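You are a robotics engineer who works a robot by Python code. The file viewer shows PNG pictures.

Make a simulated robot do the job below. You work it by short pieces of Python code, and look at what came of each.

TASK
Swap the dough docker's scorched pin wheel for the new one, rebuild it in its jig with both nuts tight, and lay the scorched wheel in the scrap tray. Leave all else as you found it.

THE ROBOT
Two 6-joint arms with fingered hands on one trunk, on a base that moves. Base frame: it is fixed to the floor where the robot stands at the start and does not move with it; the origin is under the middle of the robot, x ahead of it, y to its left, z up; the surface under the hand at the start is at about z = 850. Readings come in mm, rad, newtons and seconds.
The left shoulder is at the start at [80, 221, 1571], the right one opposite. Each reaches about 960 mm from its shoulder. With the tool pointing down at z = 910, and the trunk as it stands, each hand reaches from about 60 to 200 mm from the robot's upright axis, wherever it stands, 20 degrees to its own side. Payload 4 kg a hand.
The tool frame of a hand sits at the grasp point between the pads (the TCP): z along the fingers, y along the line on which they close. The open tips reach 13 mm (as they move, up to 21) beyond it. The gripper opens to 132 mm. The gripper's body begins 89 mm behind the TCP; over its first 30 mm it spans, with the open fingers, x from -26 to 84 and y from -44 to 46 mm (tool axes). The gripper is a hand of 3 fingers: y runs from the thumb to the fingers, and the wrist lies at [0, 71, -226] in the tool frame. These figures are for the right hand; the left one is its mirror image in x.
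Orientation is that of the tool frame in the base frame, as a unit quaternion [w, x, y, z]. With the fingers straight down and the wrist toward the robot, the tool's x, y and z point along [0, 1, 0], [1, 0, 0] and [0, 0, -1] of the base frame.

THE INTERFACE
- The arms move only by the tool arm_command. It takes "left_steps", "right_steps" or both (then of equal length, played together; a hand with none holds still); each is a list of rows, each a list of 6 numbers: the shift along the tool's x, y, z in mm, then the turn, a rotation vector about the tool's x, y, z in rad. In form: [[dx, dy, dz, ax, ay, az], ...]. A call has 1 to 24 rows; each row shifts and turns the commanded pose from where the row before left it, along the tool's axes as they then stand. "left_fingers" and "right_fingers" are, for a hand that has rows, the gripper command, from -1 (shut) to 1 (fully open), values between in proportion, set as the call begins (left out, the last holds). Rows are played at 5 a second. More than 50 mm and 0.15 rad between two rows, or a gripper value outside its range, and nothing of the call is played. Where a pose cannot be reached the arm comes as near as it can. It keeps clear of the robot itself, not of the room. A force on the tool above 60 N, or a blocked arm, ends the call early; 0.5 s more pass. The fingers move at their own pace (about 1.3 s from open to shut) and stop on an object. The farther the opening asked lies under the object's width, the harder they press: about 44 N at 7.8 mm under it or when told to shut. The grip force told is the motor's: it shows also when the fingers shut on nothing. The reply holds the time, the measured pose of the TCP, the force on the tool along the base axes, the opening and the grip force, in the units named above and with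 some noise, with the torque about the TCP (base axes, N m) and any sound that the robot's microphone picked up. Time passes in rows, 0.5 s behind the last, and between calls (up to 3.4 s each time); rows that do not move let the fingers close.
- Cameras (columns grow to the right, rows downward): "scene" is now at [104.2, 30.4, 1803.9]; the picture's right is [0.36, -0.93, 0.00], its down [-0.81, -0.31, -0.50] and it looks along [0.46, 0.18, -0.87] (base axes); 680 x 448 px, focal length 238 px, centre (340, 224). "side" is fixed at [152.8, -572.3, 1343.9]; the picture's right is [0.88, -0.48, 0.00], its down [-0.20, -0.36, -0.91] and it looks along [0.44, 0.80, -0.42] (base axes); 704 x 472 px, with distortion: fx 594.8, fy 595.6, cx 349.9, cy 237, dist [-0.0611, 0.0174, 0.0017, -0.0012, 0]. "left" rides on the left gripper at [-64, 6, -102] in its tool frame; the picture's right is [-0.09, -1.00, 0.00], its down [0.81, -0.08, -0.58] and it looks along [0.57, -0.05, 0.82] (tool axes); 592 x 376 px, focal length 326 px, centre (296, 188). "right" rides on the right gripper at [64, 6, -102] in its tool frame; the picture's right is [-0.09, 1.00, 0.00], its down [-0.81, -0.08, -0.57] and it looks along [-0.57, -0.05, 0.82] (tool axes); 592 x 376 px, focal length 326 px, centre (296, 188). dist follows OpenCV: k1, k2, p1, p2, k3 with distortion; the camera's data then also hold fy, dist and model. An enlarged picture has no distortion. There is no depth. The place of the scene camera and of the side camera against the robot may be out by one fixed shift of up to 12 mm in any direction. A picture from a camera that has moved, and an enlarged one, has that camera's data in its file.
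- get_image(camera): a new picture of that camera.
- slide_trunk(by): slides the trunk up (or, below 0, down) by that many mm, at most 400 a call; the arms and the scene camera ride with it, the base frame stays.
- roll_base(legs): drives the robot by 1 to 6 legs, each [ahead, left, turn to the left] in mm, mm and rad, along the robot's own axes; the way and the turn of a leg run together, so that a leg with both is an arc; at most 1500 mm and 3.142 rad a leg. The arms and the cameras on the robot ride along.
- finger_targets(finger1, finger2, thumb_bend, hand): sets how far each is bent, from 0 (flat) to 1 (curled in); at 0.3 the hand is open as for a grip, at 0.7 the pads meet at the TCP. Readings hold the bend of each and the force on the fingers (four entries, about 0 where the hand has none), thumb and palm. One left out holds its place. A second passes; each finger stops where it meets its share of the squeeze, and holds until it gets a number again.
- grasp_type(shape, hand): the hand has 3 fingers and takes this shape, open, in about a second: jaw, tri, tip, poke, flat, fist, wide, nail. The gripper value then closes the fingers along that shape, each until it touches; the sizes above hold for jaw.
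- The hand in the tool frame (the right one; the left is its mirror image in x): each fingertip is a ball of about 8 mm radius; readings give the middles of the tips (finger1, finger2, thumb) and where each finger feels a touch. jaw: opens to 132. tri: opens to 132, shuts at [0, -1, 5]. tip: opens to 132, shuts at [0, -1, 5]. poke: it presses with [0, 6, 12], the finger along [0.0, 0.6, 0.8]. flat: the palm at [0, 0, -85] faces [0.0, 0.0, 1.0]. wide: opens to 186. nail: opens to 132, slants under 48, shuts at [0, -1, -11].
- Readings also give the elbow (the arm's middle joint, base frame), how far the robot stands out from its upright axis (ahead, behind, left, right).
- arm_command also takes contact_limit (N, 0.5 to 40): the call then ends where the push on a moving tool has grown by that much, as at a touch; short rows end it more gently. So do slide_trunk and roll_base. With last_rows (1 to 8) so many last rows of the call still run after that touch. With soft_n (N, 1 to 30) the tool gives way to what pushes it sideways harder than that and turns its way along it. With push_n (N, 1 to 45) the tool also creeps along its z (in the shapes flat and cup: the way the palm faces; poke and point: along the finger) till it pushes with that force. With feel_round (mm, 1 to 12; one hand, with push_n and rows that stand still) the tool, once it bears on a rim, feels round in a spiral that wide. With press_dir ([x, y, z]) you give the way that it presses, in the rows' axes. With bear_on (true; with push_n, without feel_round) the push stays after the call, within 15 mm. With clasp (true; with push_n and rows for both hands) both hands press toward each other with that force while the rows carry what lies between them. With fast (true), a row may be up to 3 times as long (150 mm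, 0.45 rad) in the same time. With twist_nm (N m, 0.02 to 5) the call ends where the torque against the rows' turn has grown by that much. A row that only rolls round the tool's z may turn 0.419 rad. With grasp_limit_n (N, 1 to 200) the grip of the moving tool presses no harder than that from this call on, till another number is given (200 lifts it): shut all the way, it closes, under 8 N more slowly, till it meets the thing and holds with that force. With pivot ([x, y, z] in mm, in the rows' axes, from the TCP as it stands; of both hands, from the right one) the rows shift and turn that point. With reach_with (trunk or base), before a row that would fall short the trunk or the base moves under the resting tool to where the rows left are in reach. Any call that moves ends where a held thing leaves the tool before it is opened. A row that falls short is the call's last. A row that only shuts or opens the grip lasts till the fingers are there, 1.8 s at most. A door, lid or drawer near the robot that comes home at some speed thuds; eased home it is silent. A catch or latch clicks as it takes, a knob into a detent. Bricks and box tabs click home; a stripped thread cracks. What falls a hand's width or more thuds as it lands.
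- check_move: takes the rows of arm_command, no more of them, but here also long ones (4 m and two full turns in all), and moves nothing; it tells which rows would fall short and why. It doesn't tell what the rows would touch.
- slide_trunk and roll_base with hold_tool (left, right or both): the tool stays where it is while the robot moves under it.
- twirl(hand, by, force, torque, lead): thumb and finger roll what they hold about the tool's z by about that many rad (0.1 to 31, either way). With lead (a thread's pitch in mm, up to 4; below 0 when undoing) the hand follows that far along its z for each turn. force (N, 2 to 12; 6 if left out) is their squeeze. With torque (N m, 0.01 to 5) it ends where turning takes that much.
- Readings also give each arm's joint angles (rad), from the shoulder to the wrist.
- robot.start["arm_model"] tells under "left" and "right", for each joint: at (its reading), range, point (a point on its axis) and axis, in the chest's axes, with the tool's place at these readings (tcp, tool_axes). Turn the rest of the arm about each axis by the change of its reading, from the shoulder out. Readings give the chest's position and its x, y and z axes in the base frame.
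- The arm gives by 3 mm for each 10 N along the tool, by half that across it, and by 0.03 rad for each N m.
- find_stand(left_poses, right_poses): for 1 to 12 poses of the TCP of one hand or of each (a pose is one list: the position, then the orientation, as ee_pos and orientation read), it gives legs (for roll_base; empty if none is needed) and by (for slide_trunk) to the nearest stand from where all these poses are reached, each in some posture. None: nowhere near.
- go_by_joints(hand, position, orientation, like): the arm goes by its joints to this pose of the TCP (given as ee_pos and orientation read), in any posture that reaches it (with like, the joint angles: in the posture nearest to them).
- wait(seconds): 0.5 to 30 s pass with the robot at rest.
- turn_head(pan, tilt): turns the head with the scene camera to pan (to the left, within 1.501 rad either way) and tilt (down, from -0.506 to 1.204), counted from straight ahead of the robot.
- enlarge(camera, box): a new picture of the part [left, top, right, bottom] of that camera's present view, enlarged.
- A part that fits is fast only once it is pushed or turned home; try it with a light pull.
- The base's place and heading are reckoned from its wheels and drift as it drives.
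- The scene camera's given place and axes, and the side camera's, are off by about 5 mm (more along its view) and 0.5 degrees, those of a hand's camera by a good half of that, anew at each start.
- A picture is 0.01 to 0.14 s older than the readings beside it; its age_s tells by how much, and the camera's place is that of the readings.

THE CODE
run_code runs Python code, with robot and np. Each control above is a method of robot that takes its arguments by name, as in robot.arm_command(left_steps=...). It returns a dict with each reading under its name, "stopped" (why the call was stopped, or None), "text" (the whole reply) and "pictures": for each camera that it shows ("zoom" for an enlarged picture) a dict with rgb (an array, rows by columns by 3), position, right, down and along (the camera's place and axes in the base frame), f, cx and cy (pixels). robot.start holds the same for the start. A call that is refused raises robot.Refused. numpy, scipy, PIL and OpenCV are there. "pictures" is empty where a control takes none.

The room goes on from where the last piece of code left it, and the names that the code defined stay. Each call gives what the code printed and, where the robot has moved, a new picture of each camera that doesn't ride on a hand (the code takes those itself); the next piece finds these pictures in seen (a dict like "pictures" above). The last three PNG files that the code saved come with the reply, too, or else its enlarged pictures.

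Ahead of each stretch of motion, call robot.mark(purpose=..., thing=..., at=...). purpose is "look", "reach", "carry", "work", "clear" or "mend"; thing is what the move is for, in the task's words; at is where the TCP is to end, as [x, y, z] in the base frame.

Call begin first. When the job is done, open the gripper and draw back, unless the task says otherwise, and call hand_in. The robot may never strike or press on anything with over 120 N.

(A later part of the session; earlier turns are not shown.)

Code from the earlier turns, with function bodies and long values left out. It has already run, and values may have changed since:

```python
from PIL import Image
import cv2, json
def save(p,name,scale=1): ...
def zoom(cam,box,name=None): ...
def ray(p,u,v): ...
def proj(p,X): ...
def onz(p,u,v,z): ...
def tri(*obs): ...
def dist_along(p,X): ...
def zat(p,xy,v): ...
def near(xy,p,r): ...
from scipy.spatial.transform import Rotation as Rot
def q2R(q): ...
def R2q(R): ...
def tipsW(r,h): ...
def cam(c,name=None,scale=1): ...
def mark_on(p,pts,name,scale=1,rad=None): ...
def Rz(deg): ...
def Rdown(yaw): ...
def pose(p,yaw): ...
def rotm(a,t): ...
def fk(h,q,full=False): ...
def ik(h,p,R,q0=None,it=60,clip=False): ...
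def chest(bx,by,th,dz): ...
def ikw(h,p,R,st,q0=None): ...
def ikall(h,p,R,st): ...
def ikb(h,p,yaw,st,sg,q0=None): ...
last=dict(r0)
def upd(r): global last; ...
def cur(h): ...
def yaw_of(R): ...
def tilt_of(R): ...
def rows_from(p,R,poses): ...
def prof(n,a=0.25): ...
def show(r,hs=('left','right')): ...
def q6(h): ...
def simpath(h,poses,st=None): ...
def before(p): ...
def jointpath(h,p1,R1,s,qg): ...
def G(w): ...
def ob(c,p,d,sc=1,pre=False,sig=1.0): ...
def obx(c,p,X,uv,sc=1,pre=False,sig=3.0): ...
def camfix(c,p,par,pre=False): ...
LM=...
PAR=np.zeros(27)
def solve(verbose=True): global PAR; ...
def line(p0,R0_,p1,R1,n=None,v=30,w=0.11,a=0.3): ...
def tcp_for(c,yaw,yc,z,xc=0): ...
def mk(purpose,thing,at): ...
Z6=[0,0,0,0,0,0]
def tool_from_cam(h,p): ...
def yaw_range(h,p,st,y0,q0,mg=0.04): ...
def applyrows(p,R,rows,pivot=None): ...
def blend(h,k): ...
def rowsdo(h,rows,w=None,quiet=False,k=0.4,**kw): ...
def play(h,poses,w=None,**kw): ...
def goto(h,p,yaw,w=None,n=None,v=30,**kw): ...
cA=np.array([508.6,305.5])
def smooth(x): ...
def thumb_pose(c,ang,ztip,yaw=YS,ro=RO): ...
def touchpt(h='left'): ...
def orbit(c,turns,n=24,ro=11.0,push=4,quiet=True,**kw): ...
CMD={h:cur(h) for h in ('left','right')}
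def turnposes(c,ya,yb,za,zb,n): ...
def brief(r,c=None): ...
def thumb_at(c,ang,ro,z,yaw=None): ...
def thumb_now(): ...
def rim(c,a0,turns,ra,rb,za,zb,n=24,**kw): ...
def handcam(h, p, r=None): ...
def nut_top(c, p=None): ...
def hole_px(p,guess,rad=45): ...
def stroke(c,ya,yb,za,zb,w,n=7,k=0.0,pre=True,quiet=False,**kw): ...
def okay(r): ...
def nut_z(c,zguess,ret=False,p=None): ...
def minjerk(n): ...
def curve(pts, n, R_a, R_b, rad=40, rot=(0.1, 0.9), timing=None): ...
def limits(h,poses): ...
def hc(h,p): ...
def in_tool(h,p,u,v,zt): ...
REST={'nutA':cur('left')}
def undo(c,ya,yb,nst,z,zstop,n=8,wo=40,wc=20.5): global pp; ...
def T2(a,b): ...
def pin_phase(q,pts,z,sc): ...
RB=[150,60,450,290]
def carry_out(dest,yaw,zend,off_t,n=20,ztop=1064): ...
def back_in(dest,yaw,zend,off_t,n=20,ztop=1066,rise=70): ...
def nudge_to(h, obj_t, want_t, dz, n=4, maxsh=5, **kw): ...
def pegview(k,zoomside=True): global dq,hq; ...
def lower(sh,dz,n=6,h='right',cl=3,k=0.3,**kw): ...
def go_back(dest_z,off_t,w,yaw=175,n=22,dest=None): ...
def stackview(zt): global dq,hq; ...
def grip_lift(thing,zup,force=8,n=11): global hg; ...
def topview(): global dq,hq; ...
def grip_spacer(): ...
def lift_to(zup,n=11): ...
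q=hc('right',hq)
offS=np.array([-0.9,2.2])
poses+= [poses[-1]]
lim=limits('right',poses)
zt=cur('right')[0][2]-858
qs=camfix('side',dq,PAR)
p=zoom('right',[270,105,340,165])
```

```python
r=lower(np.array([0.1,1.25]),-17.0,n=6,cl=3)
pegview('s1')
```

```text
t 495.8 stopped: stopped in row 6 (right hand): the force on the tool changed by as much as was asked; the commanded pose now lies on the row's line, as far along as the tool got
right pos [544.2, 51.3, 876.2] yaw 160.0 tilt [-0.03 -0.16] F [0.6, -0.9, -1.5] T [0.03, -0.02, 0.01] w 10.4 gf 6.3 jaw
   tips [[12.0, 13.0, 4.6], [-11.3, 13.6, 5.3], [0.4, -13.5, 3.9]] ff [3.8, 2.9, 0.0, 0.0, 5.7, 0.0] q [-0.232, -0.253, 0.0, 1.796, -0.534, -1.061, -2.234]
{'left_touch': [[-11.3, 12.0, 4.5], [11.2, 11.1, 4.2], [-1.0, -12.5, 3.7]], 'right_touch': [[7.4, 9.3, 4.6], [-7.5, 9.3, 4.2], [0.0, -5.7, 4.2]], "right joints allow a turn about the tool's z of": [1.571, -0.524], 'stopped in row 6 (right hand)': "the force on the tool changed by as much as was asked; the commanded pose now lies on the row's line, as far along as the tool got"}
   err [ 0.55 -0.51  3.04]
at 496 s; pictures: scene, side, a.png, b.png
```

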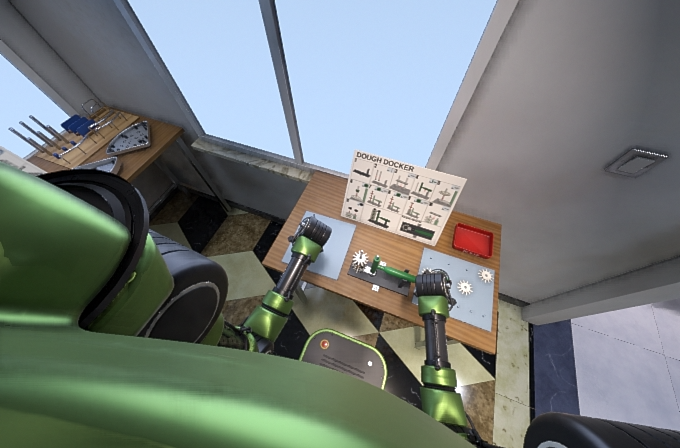

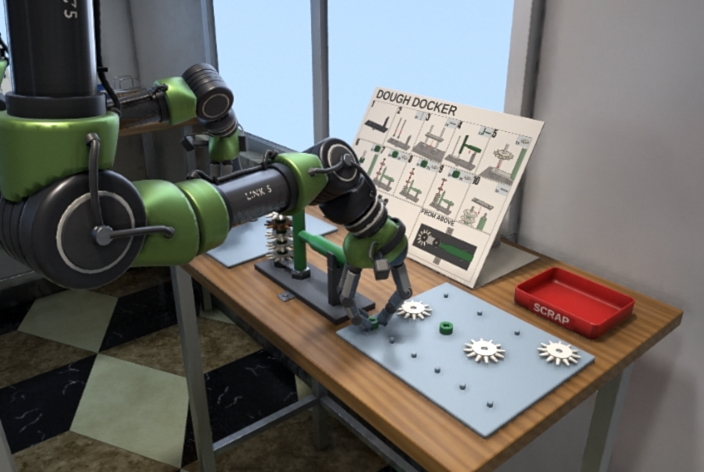

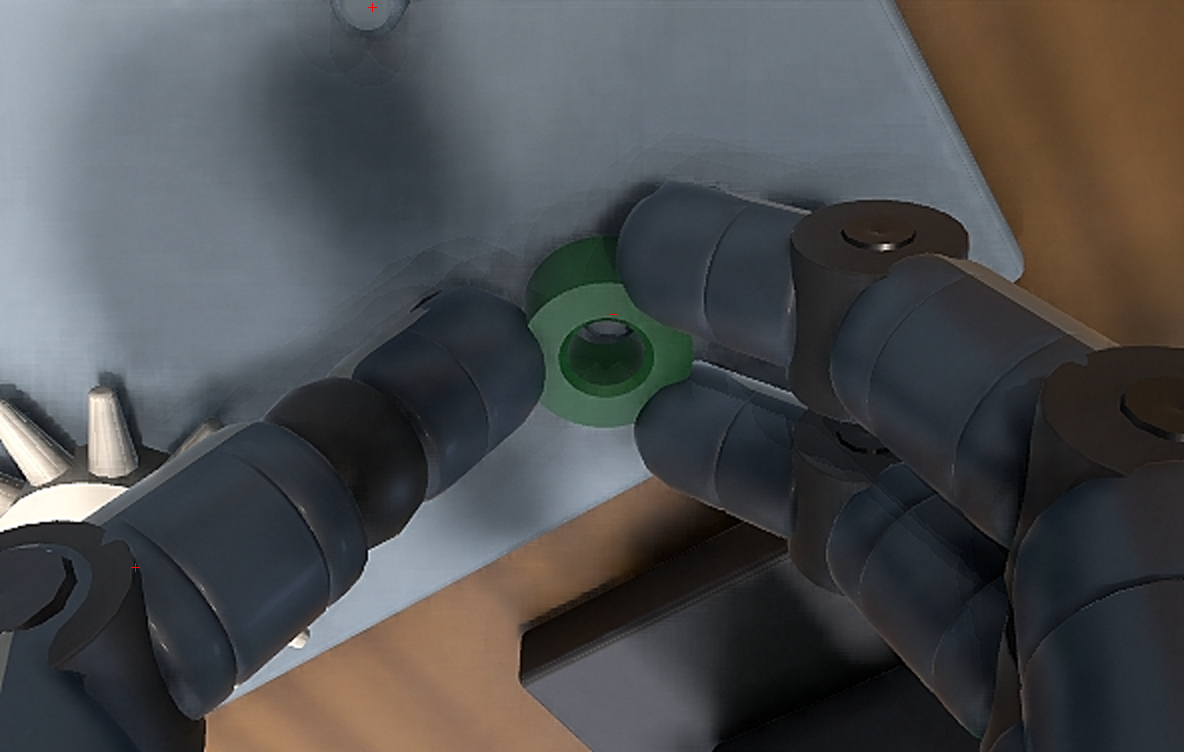

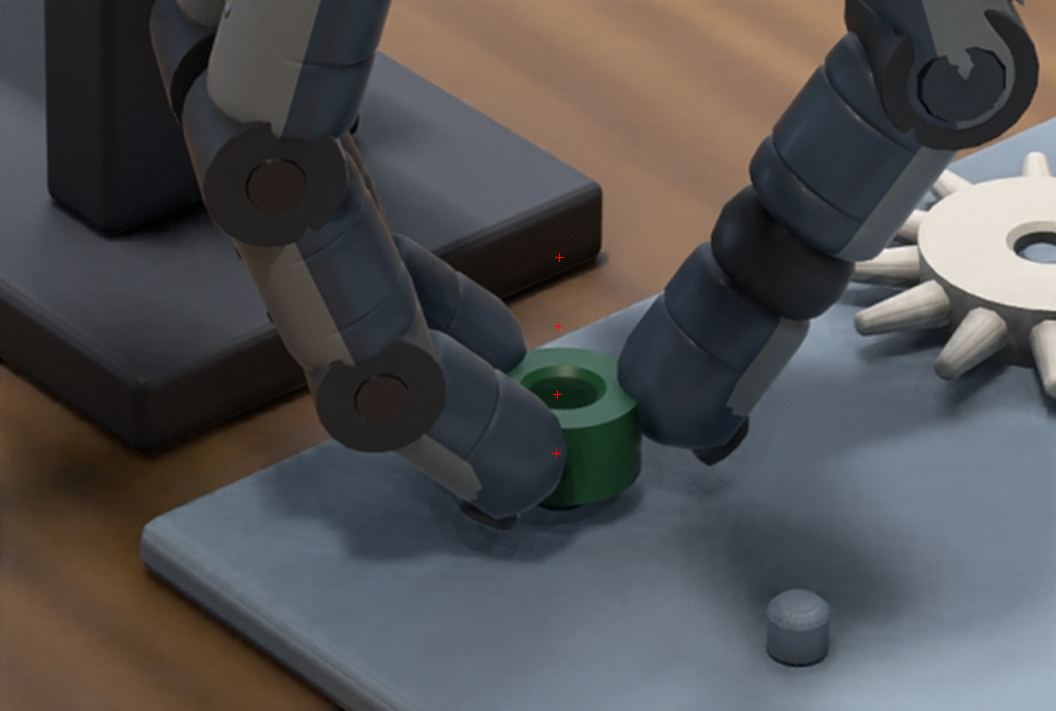

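```python
r=lower(np.array([-0.3,0.2]),-3.0,n=2,cl=5)
REST['S5']=(CMD['right'][0].copy(),CMD['right'][1].copy())
mk('reach','third pin wheel',tcp_for(cA,160,1.6,964.3))
r=go_back(984,(0,1.6),70,yaw=160,n=22)
stackview(963.5)
```

```text
t 496.7 stopped: None
right pos [542.9, 52.2, 875.0] yaw 160.0 tilt [ 0.07 -0.09] F [-0.1, 0.0, 0.2] T [-0.01, -0.02, 0.01] w 9.7 gf 5.1 jaw
   tips [[12.0, 13.0, 4.6], [-11.3, 13.6, 5.3], [0.4, -13.5, 3.9]] ff [2.6, 2.5, 0.0, 0.0, 4.1, 0.0] q [-0.232, -0.255, 0.0, 1.789, -0.538, -1.054, -2.229]
{'left_touch': [[-12.5, 11.9, 4.4], [10.8, 11.0, 4.8], [-0.3, -13.1, 4.1]], 'right_touch': [[6.8, 9.6, 4.7], [-7.8, 9.1, 4.6], [-0.2, -6.5, 3.5]], "right joints allow a turn about the tool's z of": [1.571, -0.524]}
   err [-1.   0.7  1.8]
(np.float64(33.6), np.float64(0.0), np.float64(0.2), np.float64(0.0001))
t 502.9 stopped: None
right pos [509.6, 305.6, 984.3] yaw 160.0 tilt [-0.07  0.09] F [-0.7, 1.0, 0.0] T [0.05, -0.02, -0.01] w 69.2 gf 0.2 jaw
   tips [[12.3, 43.3, 4.1], [-12.1, 42.7, 5.5], [-0.6, -43.8, 4.5]] ff [0.0, 0.0, 0.0, 0.0, 0.1, 0.1] q [-0.836, 0.136, 0.0, 1.703, -0.681, -1.644, -1.897]
{'left_touch': [[-12.4, 11.7, 4.6], [11.1, 11.3, 5.1], [-0.2, -13.1, 4.2]], "right joints allow a turn about the tool's z of": [0.524, -1.047]}
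   err [-0.5   0.65  0.3 ]
at 503 s; pictures: scene, side, a.png, b.png
```

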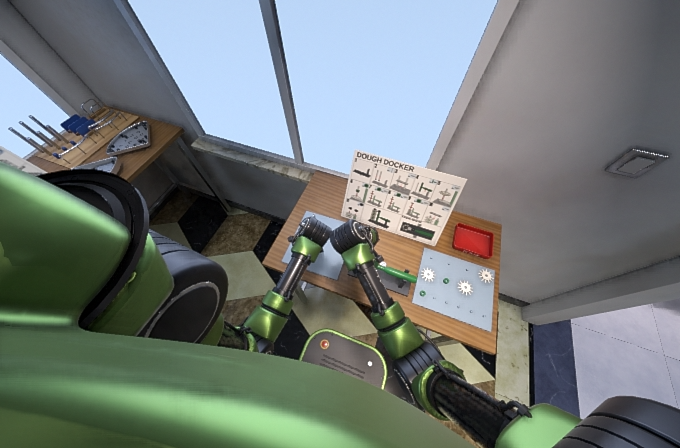

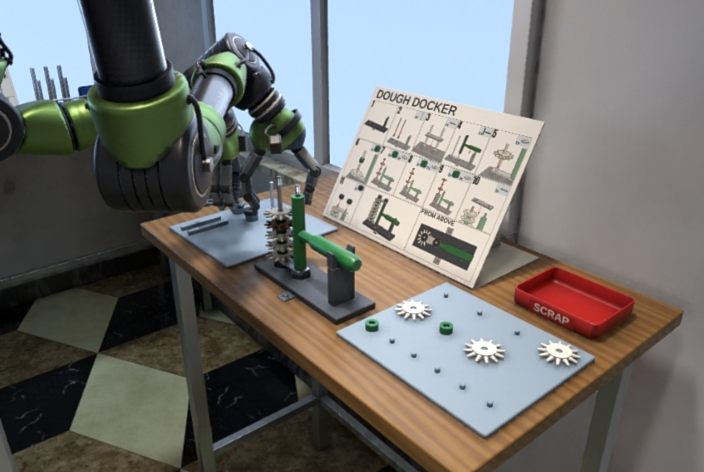

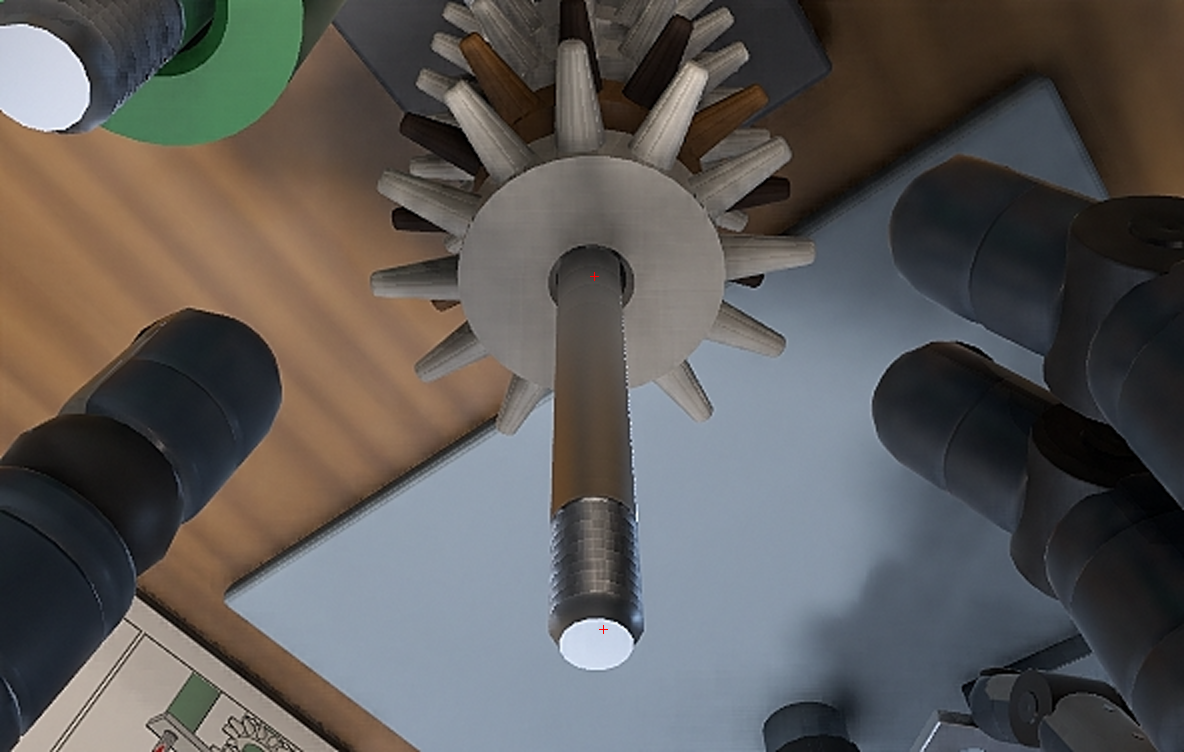

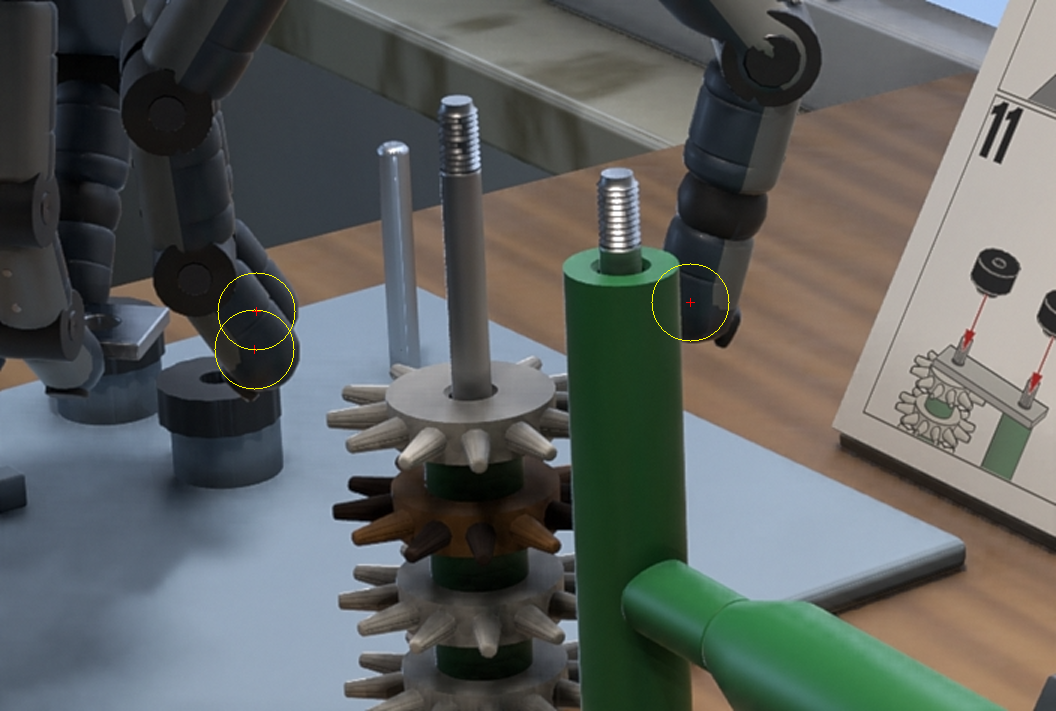

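```python
zt=cur('right')[0][2]-963.5
print('bore',in_tool('right',hq,592/2,280/2,zt))
tipspx=[(371,284),(380,181),(452,85),(572,41),(698,65),(786,146),(815,252),(784,346),(706,417),(505,430),(419,372)]
P=np.array([in_tool('right',hq,u/2,v/2,zt+4) for u,v in tipspx]);print(P)
print(pin_phase(hc('right',hq),tipspx,959.5,2))
A_=np.c_[2*P[:,:2],np.ones(len(P))];s=np.linalg.lstsq(A_,(P[:,:2]**2).sum(1),rcond=None)[0];print(s[:2],np.linalg.norm(P[:,:2]-s[:2],axis=1))
print('tip',in_tool('right',hq,597/2,643/2,cur('right')[0][2]-1025.3))
```

```text
bore [-0.12  0.66 20.8 ]
[[ -0.34 -29.09  24.8 ]
 [ 14.01 -25.08  24.8 ]
 [ 25.3  -14.15  24.8 ]
 [ 29.23   0.63  24.8 ]
 [ 25.2   15.26  24.8 ]
 [ 14.31  25.92  24.8 ]
 [ -0.59  30.12  24.8 ]
 [-14.8   26.43  24.8 ]
 [-26.03  15.39  24.8 ]
 [-25.89 -14.16  24.8 ]
 [-14.78 -25.06  24.8 ]]
(array([509.16, 306.21]), np.float64(29.526968228108668), np.float64(10.056078514228997))
[-0.39  0.57] [29.66 29.41 29.61 29.62 29.5  29.3  29.55 29.6  29.62 29.45 29.39]
tip [ -1.23   0.4  -41.  ]
at 503 s; pictures: none, as the robot has not moved
```

```python
r=nudge_to('right',(-0.25,0.6),(0,1.1),964.3-CMD['right'][0][2],n=5,k=0.3,contact_limit=3)
assert r['stopped'] is None
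r=rowsdo('right',[Z6]*2,w=0,grasp_limit_n=7,k=0.1)
stackview(963.5)
```

```text
shift [0.56 0.06 0.  ] dz -19.82000000000005
t 504.4 stopped: None
right pos [511.3, 305.8, 965.2] yaw 160.0 tilt [0.03 0.16] F [-0.5, -0.7, 0.9] T [-0.01, -0.02, 0.01] w 69.2 gf 0.1 jaw
   tips [[12.3, 43.3, 4.1], [-12.1, 42.7, 5.5], [-0.6, -43.8, 4.5]] ff [0.0, 0.1, 0.0, 0.1, 0.0, 0.1] q [-0.836, 0.131, 0.0, 1.656, -0.679, -1.602, -1.864]
{'left_touch': [[-11.5, 11.9, 4.1], [11.0, 10.8, 4.3], [0.0, -13.2, 3.7]], "right joints allow a turn about the tool's z of": [0.698, -1.047]}
   err [0.84 0.52 0.9 ]
t 505.8 stopped: None
right pos [510.6, 305.2, 965.4] yaw 160.0 tilt [0.03 0.16] F [0.0, 0.4, -0.7] T [0.0, 0.0, 0.03] w 51.0 gf 7.1 jaw
   tips [[12.0, 33.5, 4.9], [-11.8, 33.8, 5.2], [-0.1, -34.0, 3.7]] ff [2.9, 3.3, 0.0, 0.0, 6.1, 0.0] q [-0.834, 0.129, 0.0, 1.655, -0.679, -1.6, -1.864]
{'left_mean force': [0.04, 0.01, -0.55], 'left_touch': [[-12.3, 11.7, 3.2], [10.8, 11.0, 5.2], [0.1, -12.9, 4.0]], 'right_mean force': [-0.25, -0.09, 0.34], 'right_touch': [[14.6, 28.4, 5.0], [-13.0, 27.4, 4.6], [1.7, -27.4, 5.1]], "right joints allow a turn about the tool's z of": [0.698, -1.047]}
   err [-0.11 -0.23  0.83]
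at 506 s; pictures: scene, side, a.png, b.png
```

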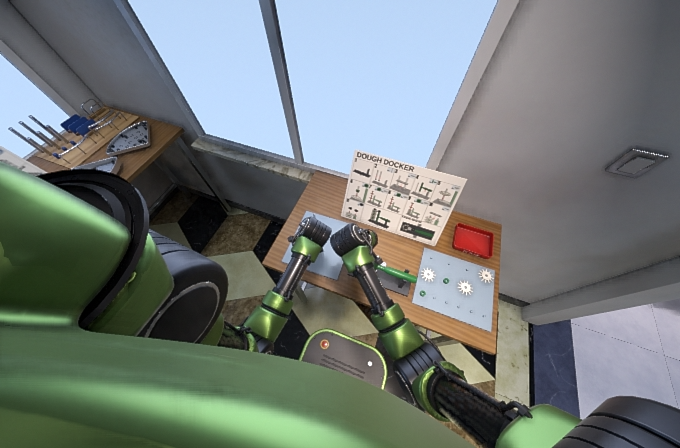

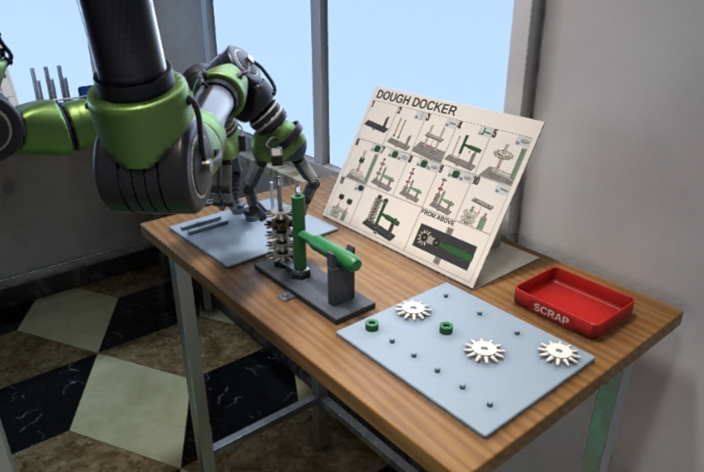

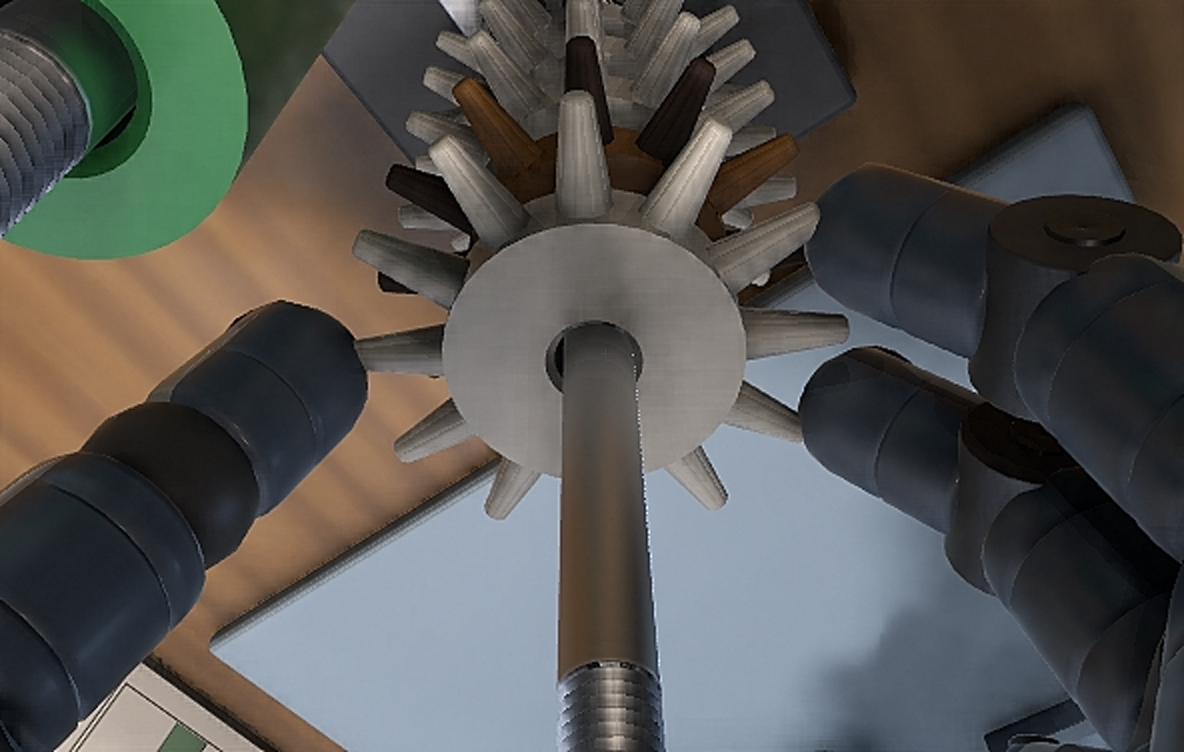

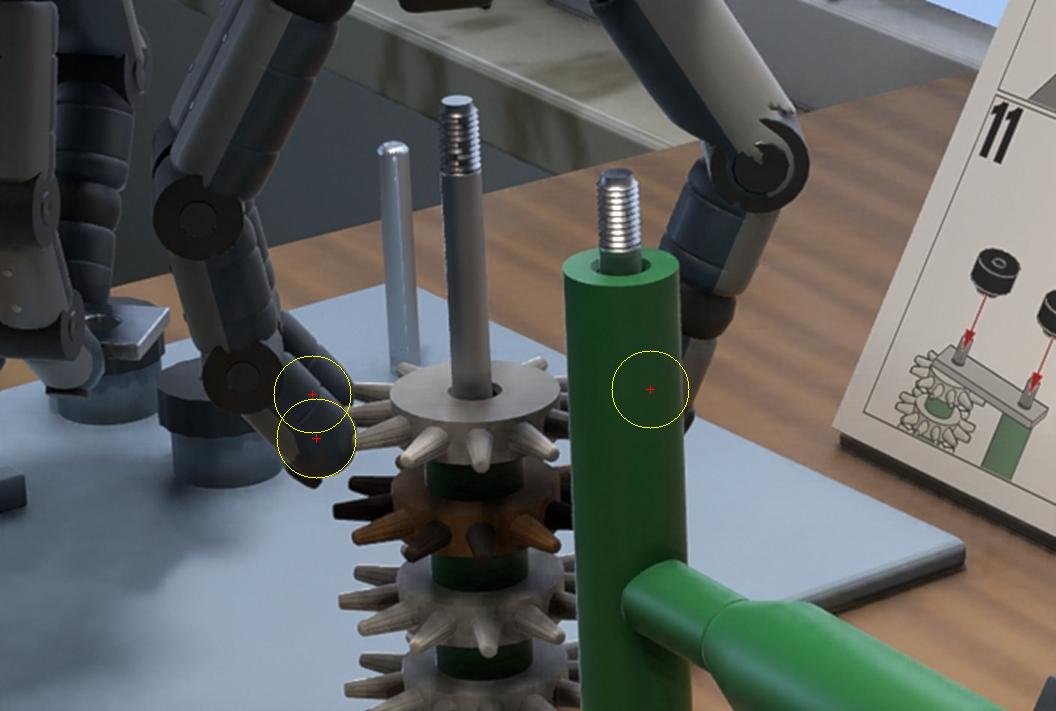

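```python
zt=cur('right')[0][2]-963.5
print('bore',in_tool('right',hq,595/2,364/2,zt),zt)
hgW=hq
def lift_sh(sh_t,zup,n=12,cl=4):
    p0,R_=CMD['right'];sh=R_@np.r_[sh_t,0];sh[2]=0;assert np.linalg.norm(sh)<3
    dz=zup-p0[2]
    return play('right',[(p0+sh*min(1,8*x)+[0,0,dz*x],R_) for x in prof(n,0.35)],k=0.3,contact_limit=cl)
mk('carry','third pin wheel',tcp_for(LM['s1'],160,0.5,879.5))
r=lift_sh((0,0.5),1046,n=13)
topview()
```

```text
bore [-1.04  0.76  1.9 ] 1.8999999999999773
t 509.4 stopped: stopped in row 11 (right hand): the held thing left the tool; the commanded pose is now the measured one
right pos [510.4, 305.2, 1030.5] yaw 160.0 tilt [0.03 0.16] F [-0.5, 0.1, 0.1] T [0.01, 0.01, 0.01] w 27.4 gf 0.1 jaw
   tips [[11.6, 23.0, 6.1], [-11.1, 23.6, 5.5], [-0.1, -22.8, 4.0]] ff [0.0, 0.0, 0.0, 0.0, 0.0, 0.1] q [-0.838, 0.162, 0.0, 1.806, -0.691, -1.745, -1.979]
{'left_touch': [[-11.7, 11.5, 3.1], [11.0, 10.9, 5.3], [-0.2, -12.9, 4.2]], "right joints allow a turn about the tool's z of": [0.349, -1.047], 'stopped in row 11 (right hand)': 'the held thing left the tool; the commanded pose is now the measured one'}
   err [  0.17  -0.38 -15.5 ]
at 510 s; pictures: scene, side, a.png, b.png
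```

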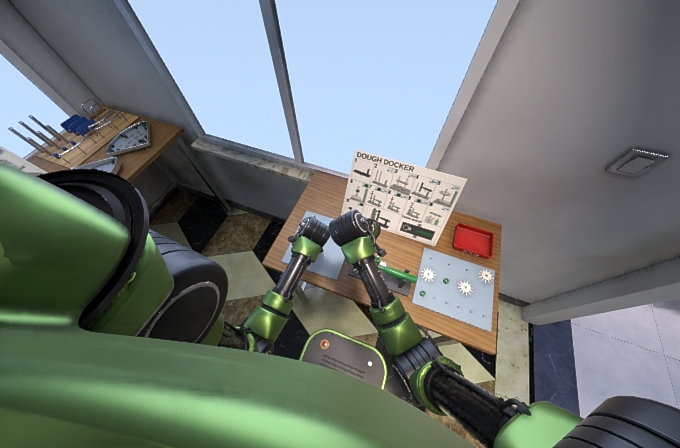

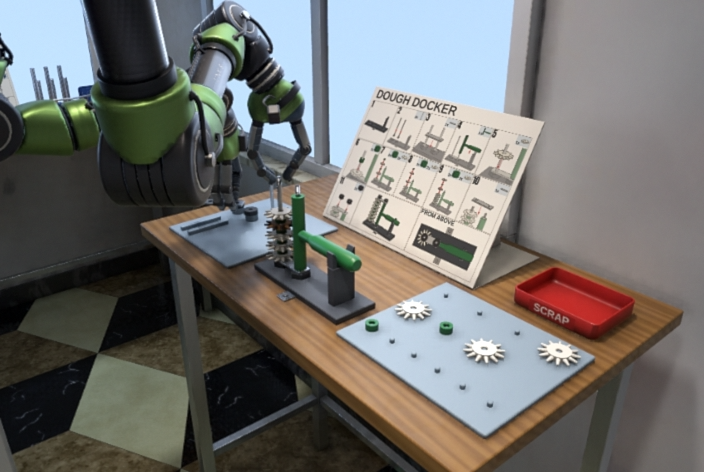

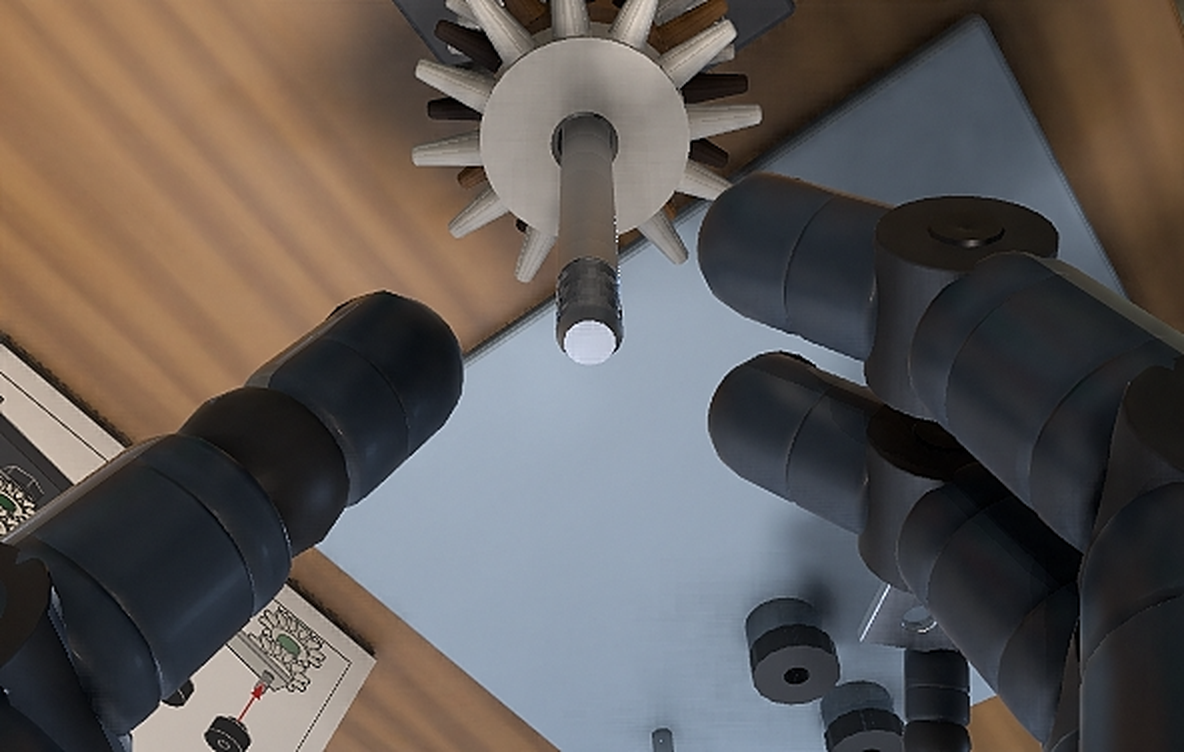

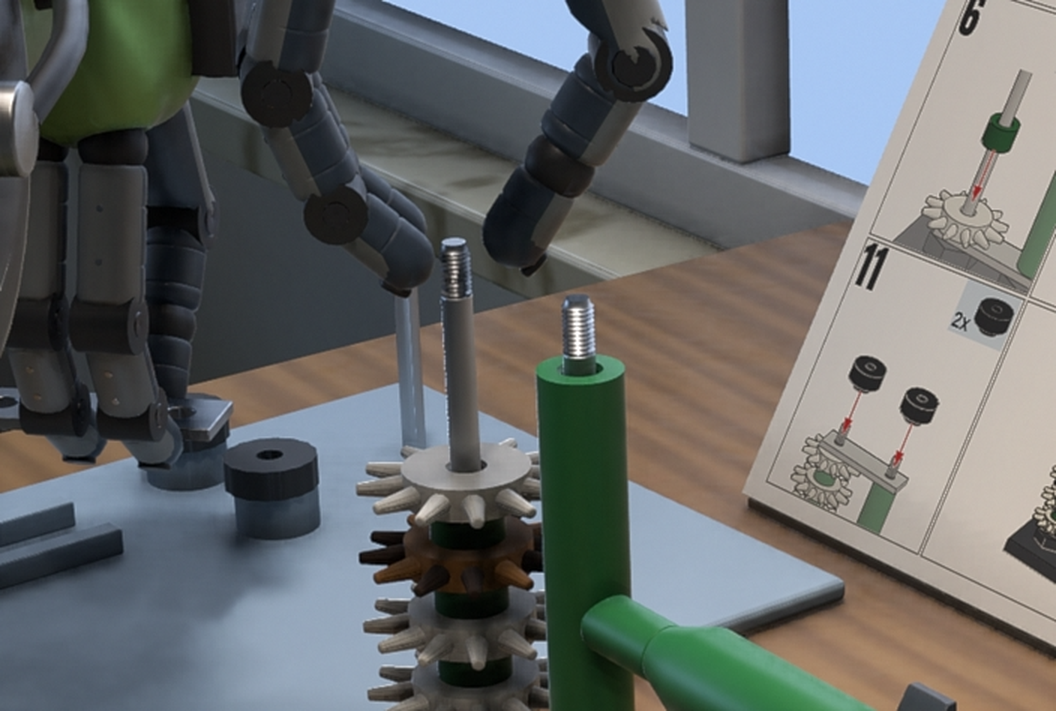

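```python
z0=cur('right')[0][2]
print('bolt tip',in_tool('right',hq,590/2,341/2,z0-1025.3))
print('bore',in_tool('right',hq,585/2,142/2,z0-963.5))
tipspx=[(413,155),(417,68),(731,25),(761,114),(683,261),(522,279),(453,233)]
print(pin_phase(hc('right',hq),tipspx,959.5,2))
print(CMD['right'][0], last['text'][-900:])
p=zoom('right',[230,55,360,200]);save(p,'a.png',1.6)
p=zoom('side',[262,170,302,215]);save(p,'b.png',1.6)
```

```text
bolt tip [0.11 0.29 5.2 ]
bore [ 0.94  0.02 67.  ]
(array([510.28, 304.88]), np.float64(29.359781002950893), np.float64(12.4303503563075))
[ 510.4  305.2 1030.5] right_orientation: [0.001, -0.573, 0.819, 0.001]
right_ft_force: [-0.5, 0.1, 0.1]
right_torque: [0.01, 0.01, 0.01]
right_width: 27.4
right_finger_force: 0.1
right_shape: jaw
right_bend: [0.61, 0.61, 0.62]
right_finger forces: [0.0, 0.0, 0.0, 0.0, 0.0, 0.1]
right_fingertips: [[11.6, 23.0, 6.1], [-11.1, 23.6, 5.5], [-0.1, -22.8, 4.0]]
right_joint angles: [-0.838, 0.162, 0.0, 1.806, -0.691, -1.745, -1.979]
right_elbow: [267.0, 47.4, 1159.4]
right joints allow a turn about the tool's z of: [0.349, -1.047]
trunk travel left (down, up): [-776.0, 64.0]
robot x, y, heading: [100.3, 168.5, 0.177]
stands out: [491.0, 290.0, 317.0, 321.0]
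chest position: [100.1, 168.0, 1521.9]
chest axes: [[0.9841, 0.1778, -0.0015], [-0.1778, 0.9841, -0.0007], [0.0014, 0.001, 1.0]]
head pan, tilt: [0.367, 1.047]
stopped in row 11 (right hand): the held thing left the tool; the commanded pose is now the measured one
at 510 s; pictures: a.png, b.png
```

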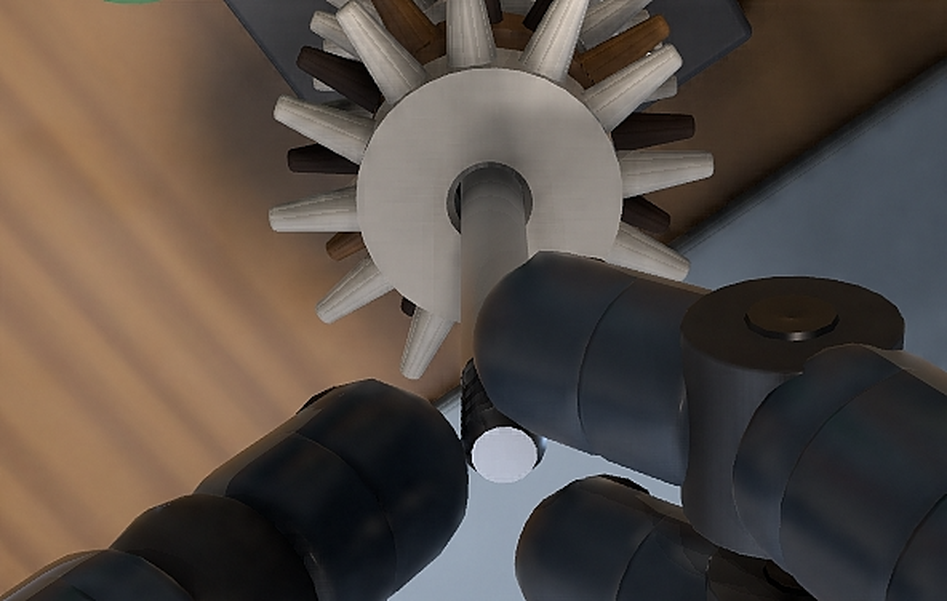

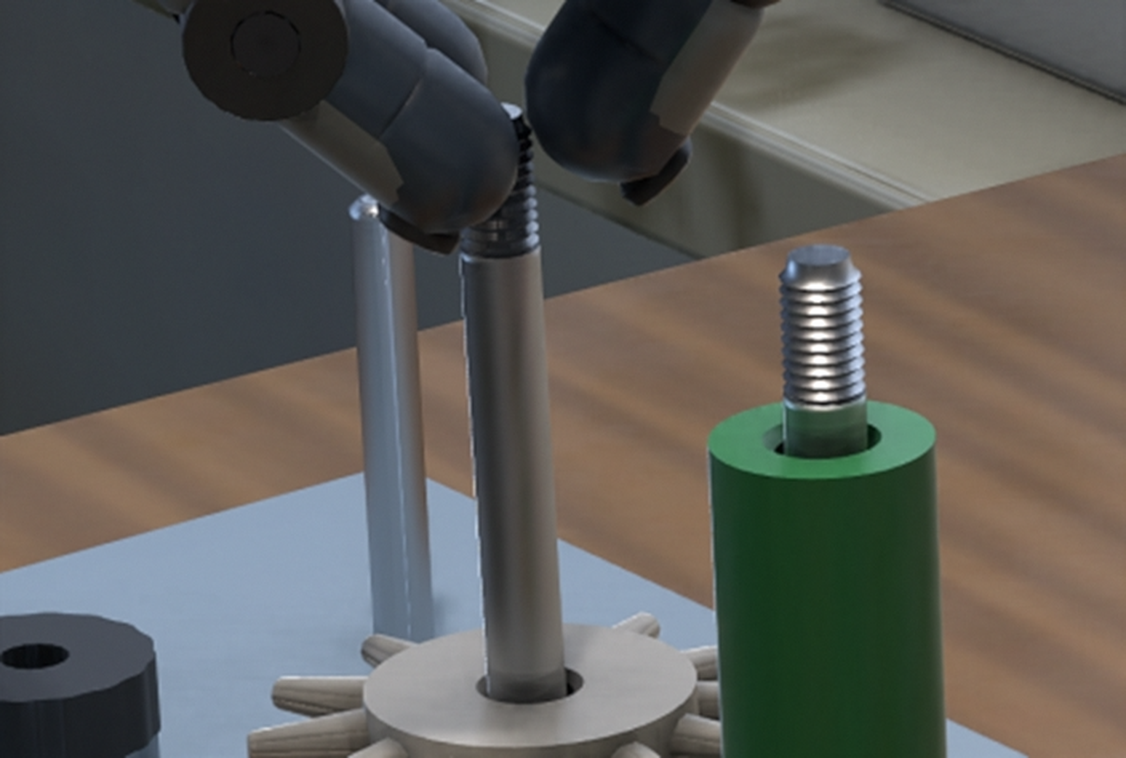

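```python
from scipy.optimize import least_squares
from scipy.ndimage import map_coordinates
def tcam(h,p):
    # the calibrated hand camera in the tool frame
    q=hc(h,p);pt,R=cur(h);o=dict(q)
    o.update(position=R.T@(np.array(q['position'])-pt),right=R.T@q['right'],down=R.T@q['down'],along=R.T@q['along']);return o
def circ(x,r,a):
    Rm=Rot.from_rotvec([x[3],x[4],0]).as_matrix() if len(x)>3 else np.eye(3)
    return np.array(x[:3])+(r*np.c_[np.cos(a),np.sin(a),0*a])@Rm.T
def fit_circle(q,x0,r,arcs,srch=(10,4,2.5),free='xyz',sig=0.8,name=None,sc=2):
    g=cv2.GaussianBlur(q['rgb'].astype(np.float32),(0,0),sig);g=np.log(g+12)
    a=np.radians(np.concatenate([np.arange(u,v,2.0) for u,v in arcs]));x=np.array(x0,float)
    if len(x)==3: x=np.r_[x,0,0]
    idx=['xyzab'.index(c) for c in free]
    for s in srch:
        P=proj(q,circ(x,r,a));N=proj(q,circ(x,r+0.2,a))-P
        T=proj(q,circ(x,r,a+0.01))-P;T/=np.linalg.norm(T,axis=1)[:,None];n=np.c_[T[:,1],-T[:,0]];n*=np.sign((n*N).sum(1))[:,None]
        t=np.arange(-s,s+0.01,0.1);Q=P[:,None]+t[None,:,None]*n[:,None]
        V=np.stack([map_coordinates(g[...,c],[Q[...,1]-0.5,Q[...,0]-0.5],order=3,mode='nearest') for c in range(3)],-1)
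        D=np.linalg.norm(np.gradient(V,axis=1),axis=2);k=D.argmax(1);E=Q[np.arange(len(a)),k];wt=np.minimum(1,D.max(1)/np.median(D.max(1)))
        def res(y):
            xx=x.copy();xx[idx]=y;return ((proj(q,circ(xx,r,a))-E)*n).sum(1)*wt
        o=least_squares(res,x[idx],loss='cauchy',f_scale=max(0.3,s/8),x_scale=np.array([1,1,1,.02,.02])[idx]);x[idx]=o.x
    if name:
        im=cv2.resize(q['rgb'].astype(np.uint8),None,fx=sc,fy=sc,interpolation=cv2.INTER_CUBIC).copy()
        for u,v in proj(q,circ(x,r,a))[::2]: cv2.circle(im,(int(u*sc),int(v*sc)),1,(255,0,0),-1)
        Image.fromarray(im).save(name)
    return x,float(np.median(abs(o.fun)))
qW=tcam('right',hgW);print(qW['position'],qW['along'],qW['f'],qW['cx'],qW['cy'])
for fr in ('xyz','xyzab'):
    print(fit_circle(qW,[-0.8,0.7,1.5],17,[(-155,155)],free=fr,name='a.png'))
print(fit_circle(qW,[-0.8,0.7,1.5],5.5,[(-120,120)],free='xyz',srch=(4,2)))
```

```text
[  65.14    4.55 -102.63] [-0.58 -0.05  0.82] 533.7 289.5 209.3
(array([ 1.2 ,  0.77, -1.42,  0.  ,  0.  ]), 0.106586832046666)
(array([ 1.26,  0.77, -1.54, -0.01,  0.  ]), 0.09282489361776858)
(array([0.26, 0.73, 0.06, 0.  , 0.  ]), 0.0988711054857431)
at 510 s; pictures: a.png
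```

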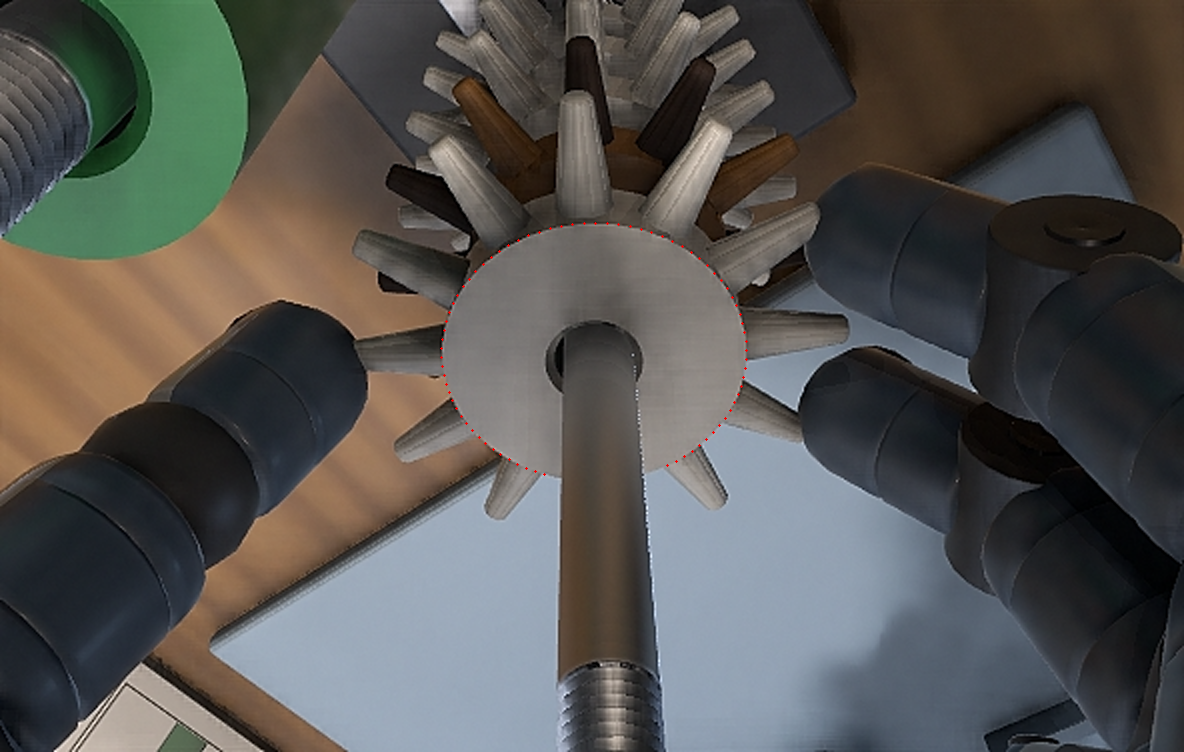

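```python
RH=17.45
def wheel_t(zguess=1.0,xy=(0,0.7),arcs=[(-155,155)],free='xyzab',pic=None,name='a.png',srch=(12,4,2.5)):
    global hq
    if pic is None: hq=zoom('right',RB);pic=hq
    q=tcam('right',pic);x,e=fit_circle(q,[xy[0],xy[1],zguess],RH,arcs,free='xyz',srch=srch)
    x2,e2=fit_circle(q,x,RH,arcs,free=free,srch=(3,2),name=name)
    print('hub top (tool)',x[:3],'| with tilt',x2[:3],np.degrees(x2[3:]),'res %.2f %.2f'%(e,e2));return x[:3]
def sideview(box=[232,165,342,248]):
    global dq
    dq=zoom('side',box);save(dq,'b.png',1.5)
p0,R_=CMD['right'];pe=p0+R_@np.array([-0.4,0.4,0]);pe[2]=963.9
mk('mend','third pin wheel',pe)
poses=[(p0+[0,0,0.3],R_)]*1+line(p0,R_,pe,Rdown(162.4),n=11,a=0.45)+[(pe,Rdown(162.4))]
r=play('right',poses,w=70,k=0.2,contact_limit=3)
c=wheel_t();sideview()
```

```text
t 514.7 stopped: None
right pos [510.2, 306.6, 964.0] yaw 162.6 tilt [-0.07  0.09] F [-0.1, -0.4, -0.8] T [-0.04, -0.01, -0.03] w 70.2 gf 0.0 jaw
   tips [[11.8, 43.2, 6.0], [-11.6, 42.1, 5.1], [0.3, -44.1, 4.2]] ff [0.1, 0.1, 0.0, 0.0, 0.0, 0.1] q [-0.838, 0.122, 0.0, 1.66, -0.672, -1.576, -1.894]
{'left_touch': [[-11.7, 11.8, 3.5], [10.8, 11.1, 5.4], [0.0, -13.2, 3.9]], "right joints allow a turn about the tool's z of": [0.698, -1.047]}
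   err [0.04 0.89 0.1 ]
hub top (tool) [-0.71  0.14 -0.38] | with tilt [-0.79  0.14 -0.27] [ 0.02 -0.27] res 0.09 0.09
at 515 s; pictures: scene, side, a.png, b.png
```

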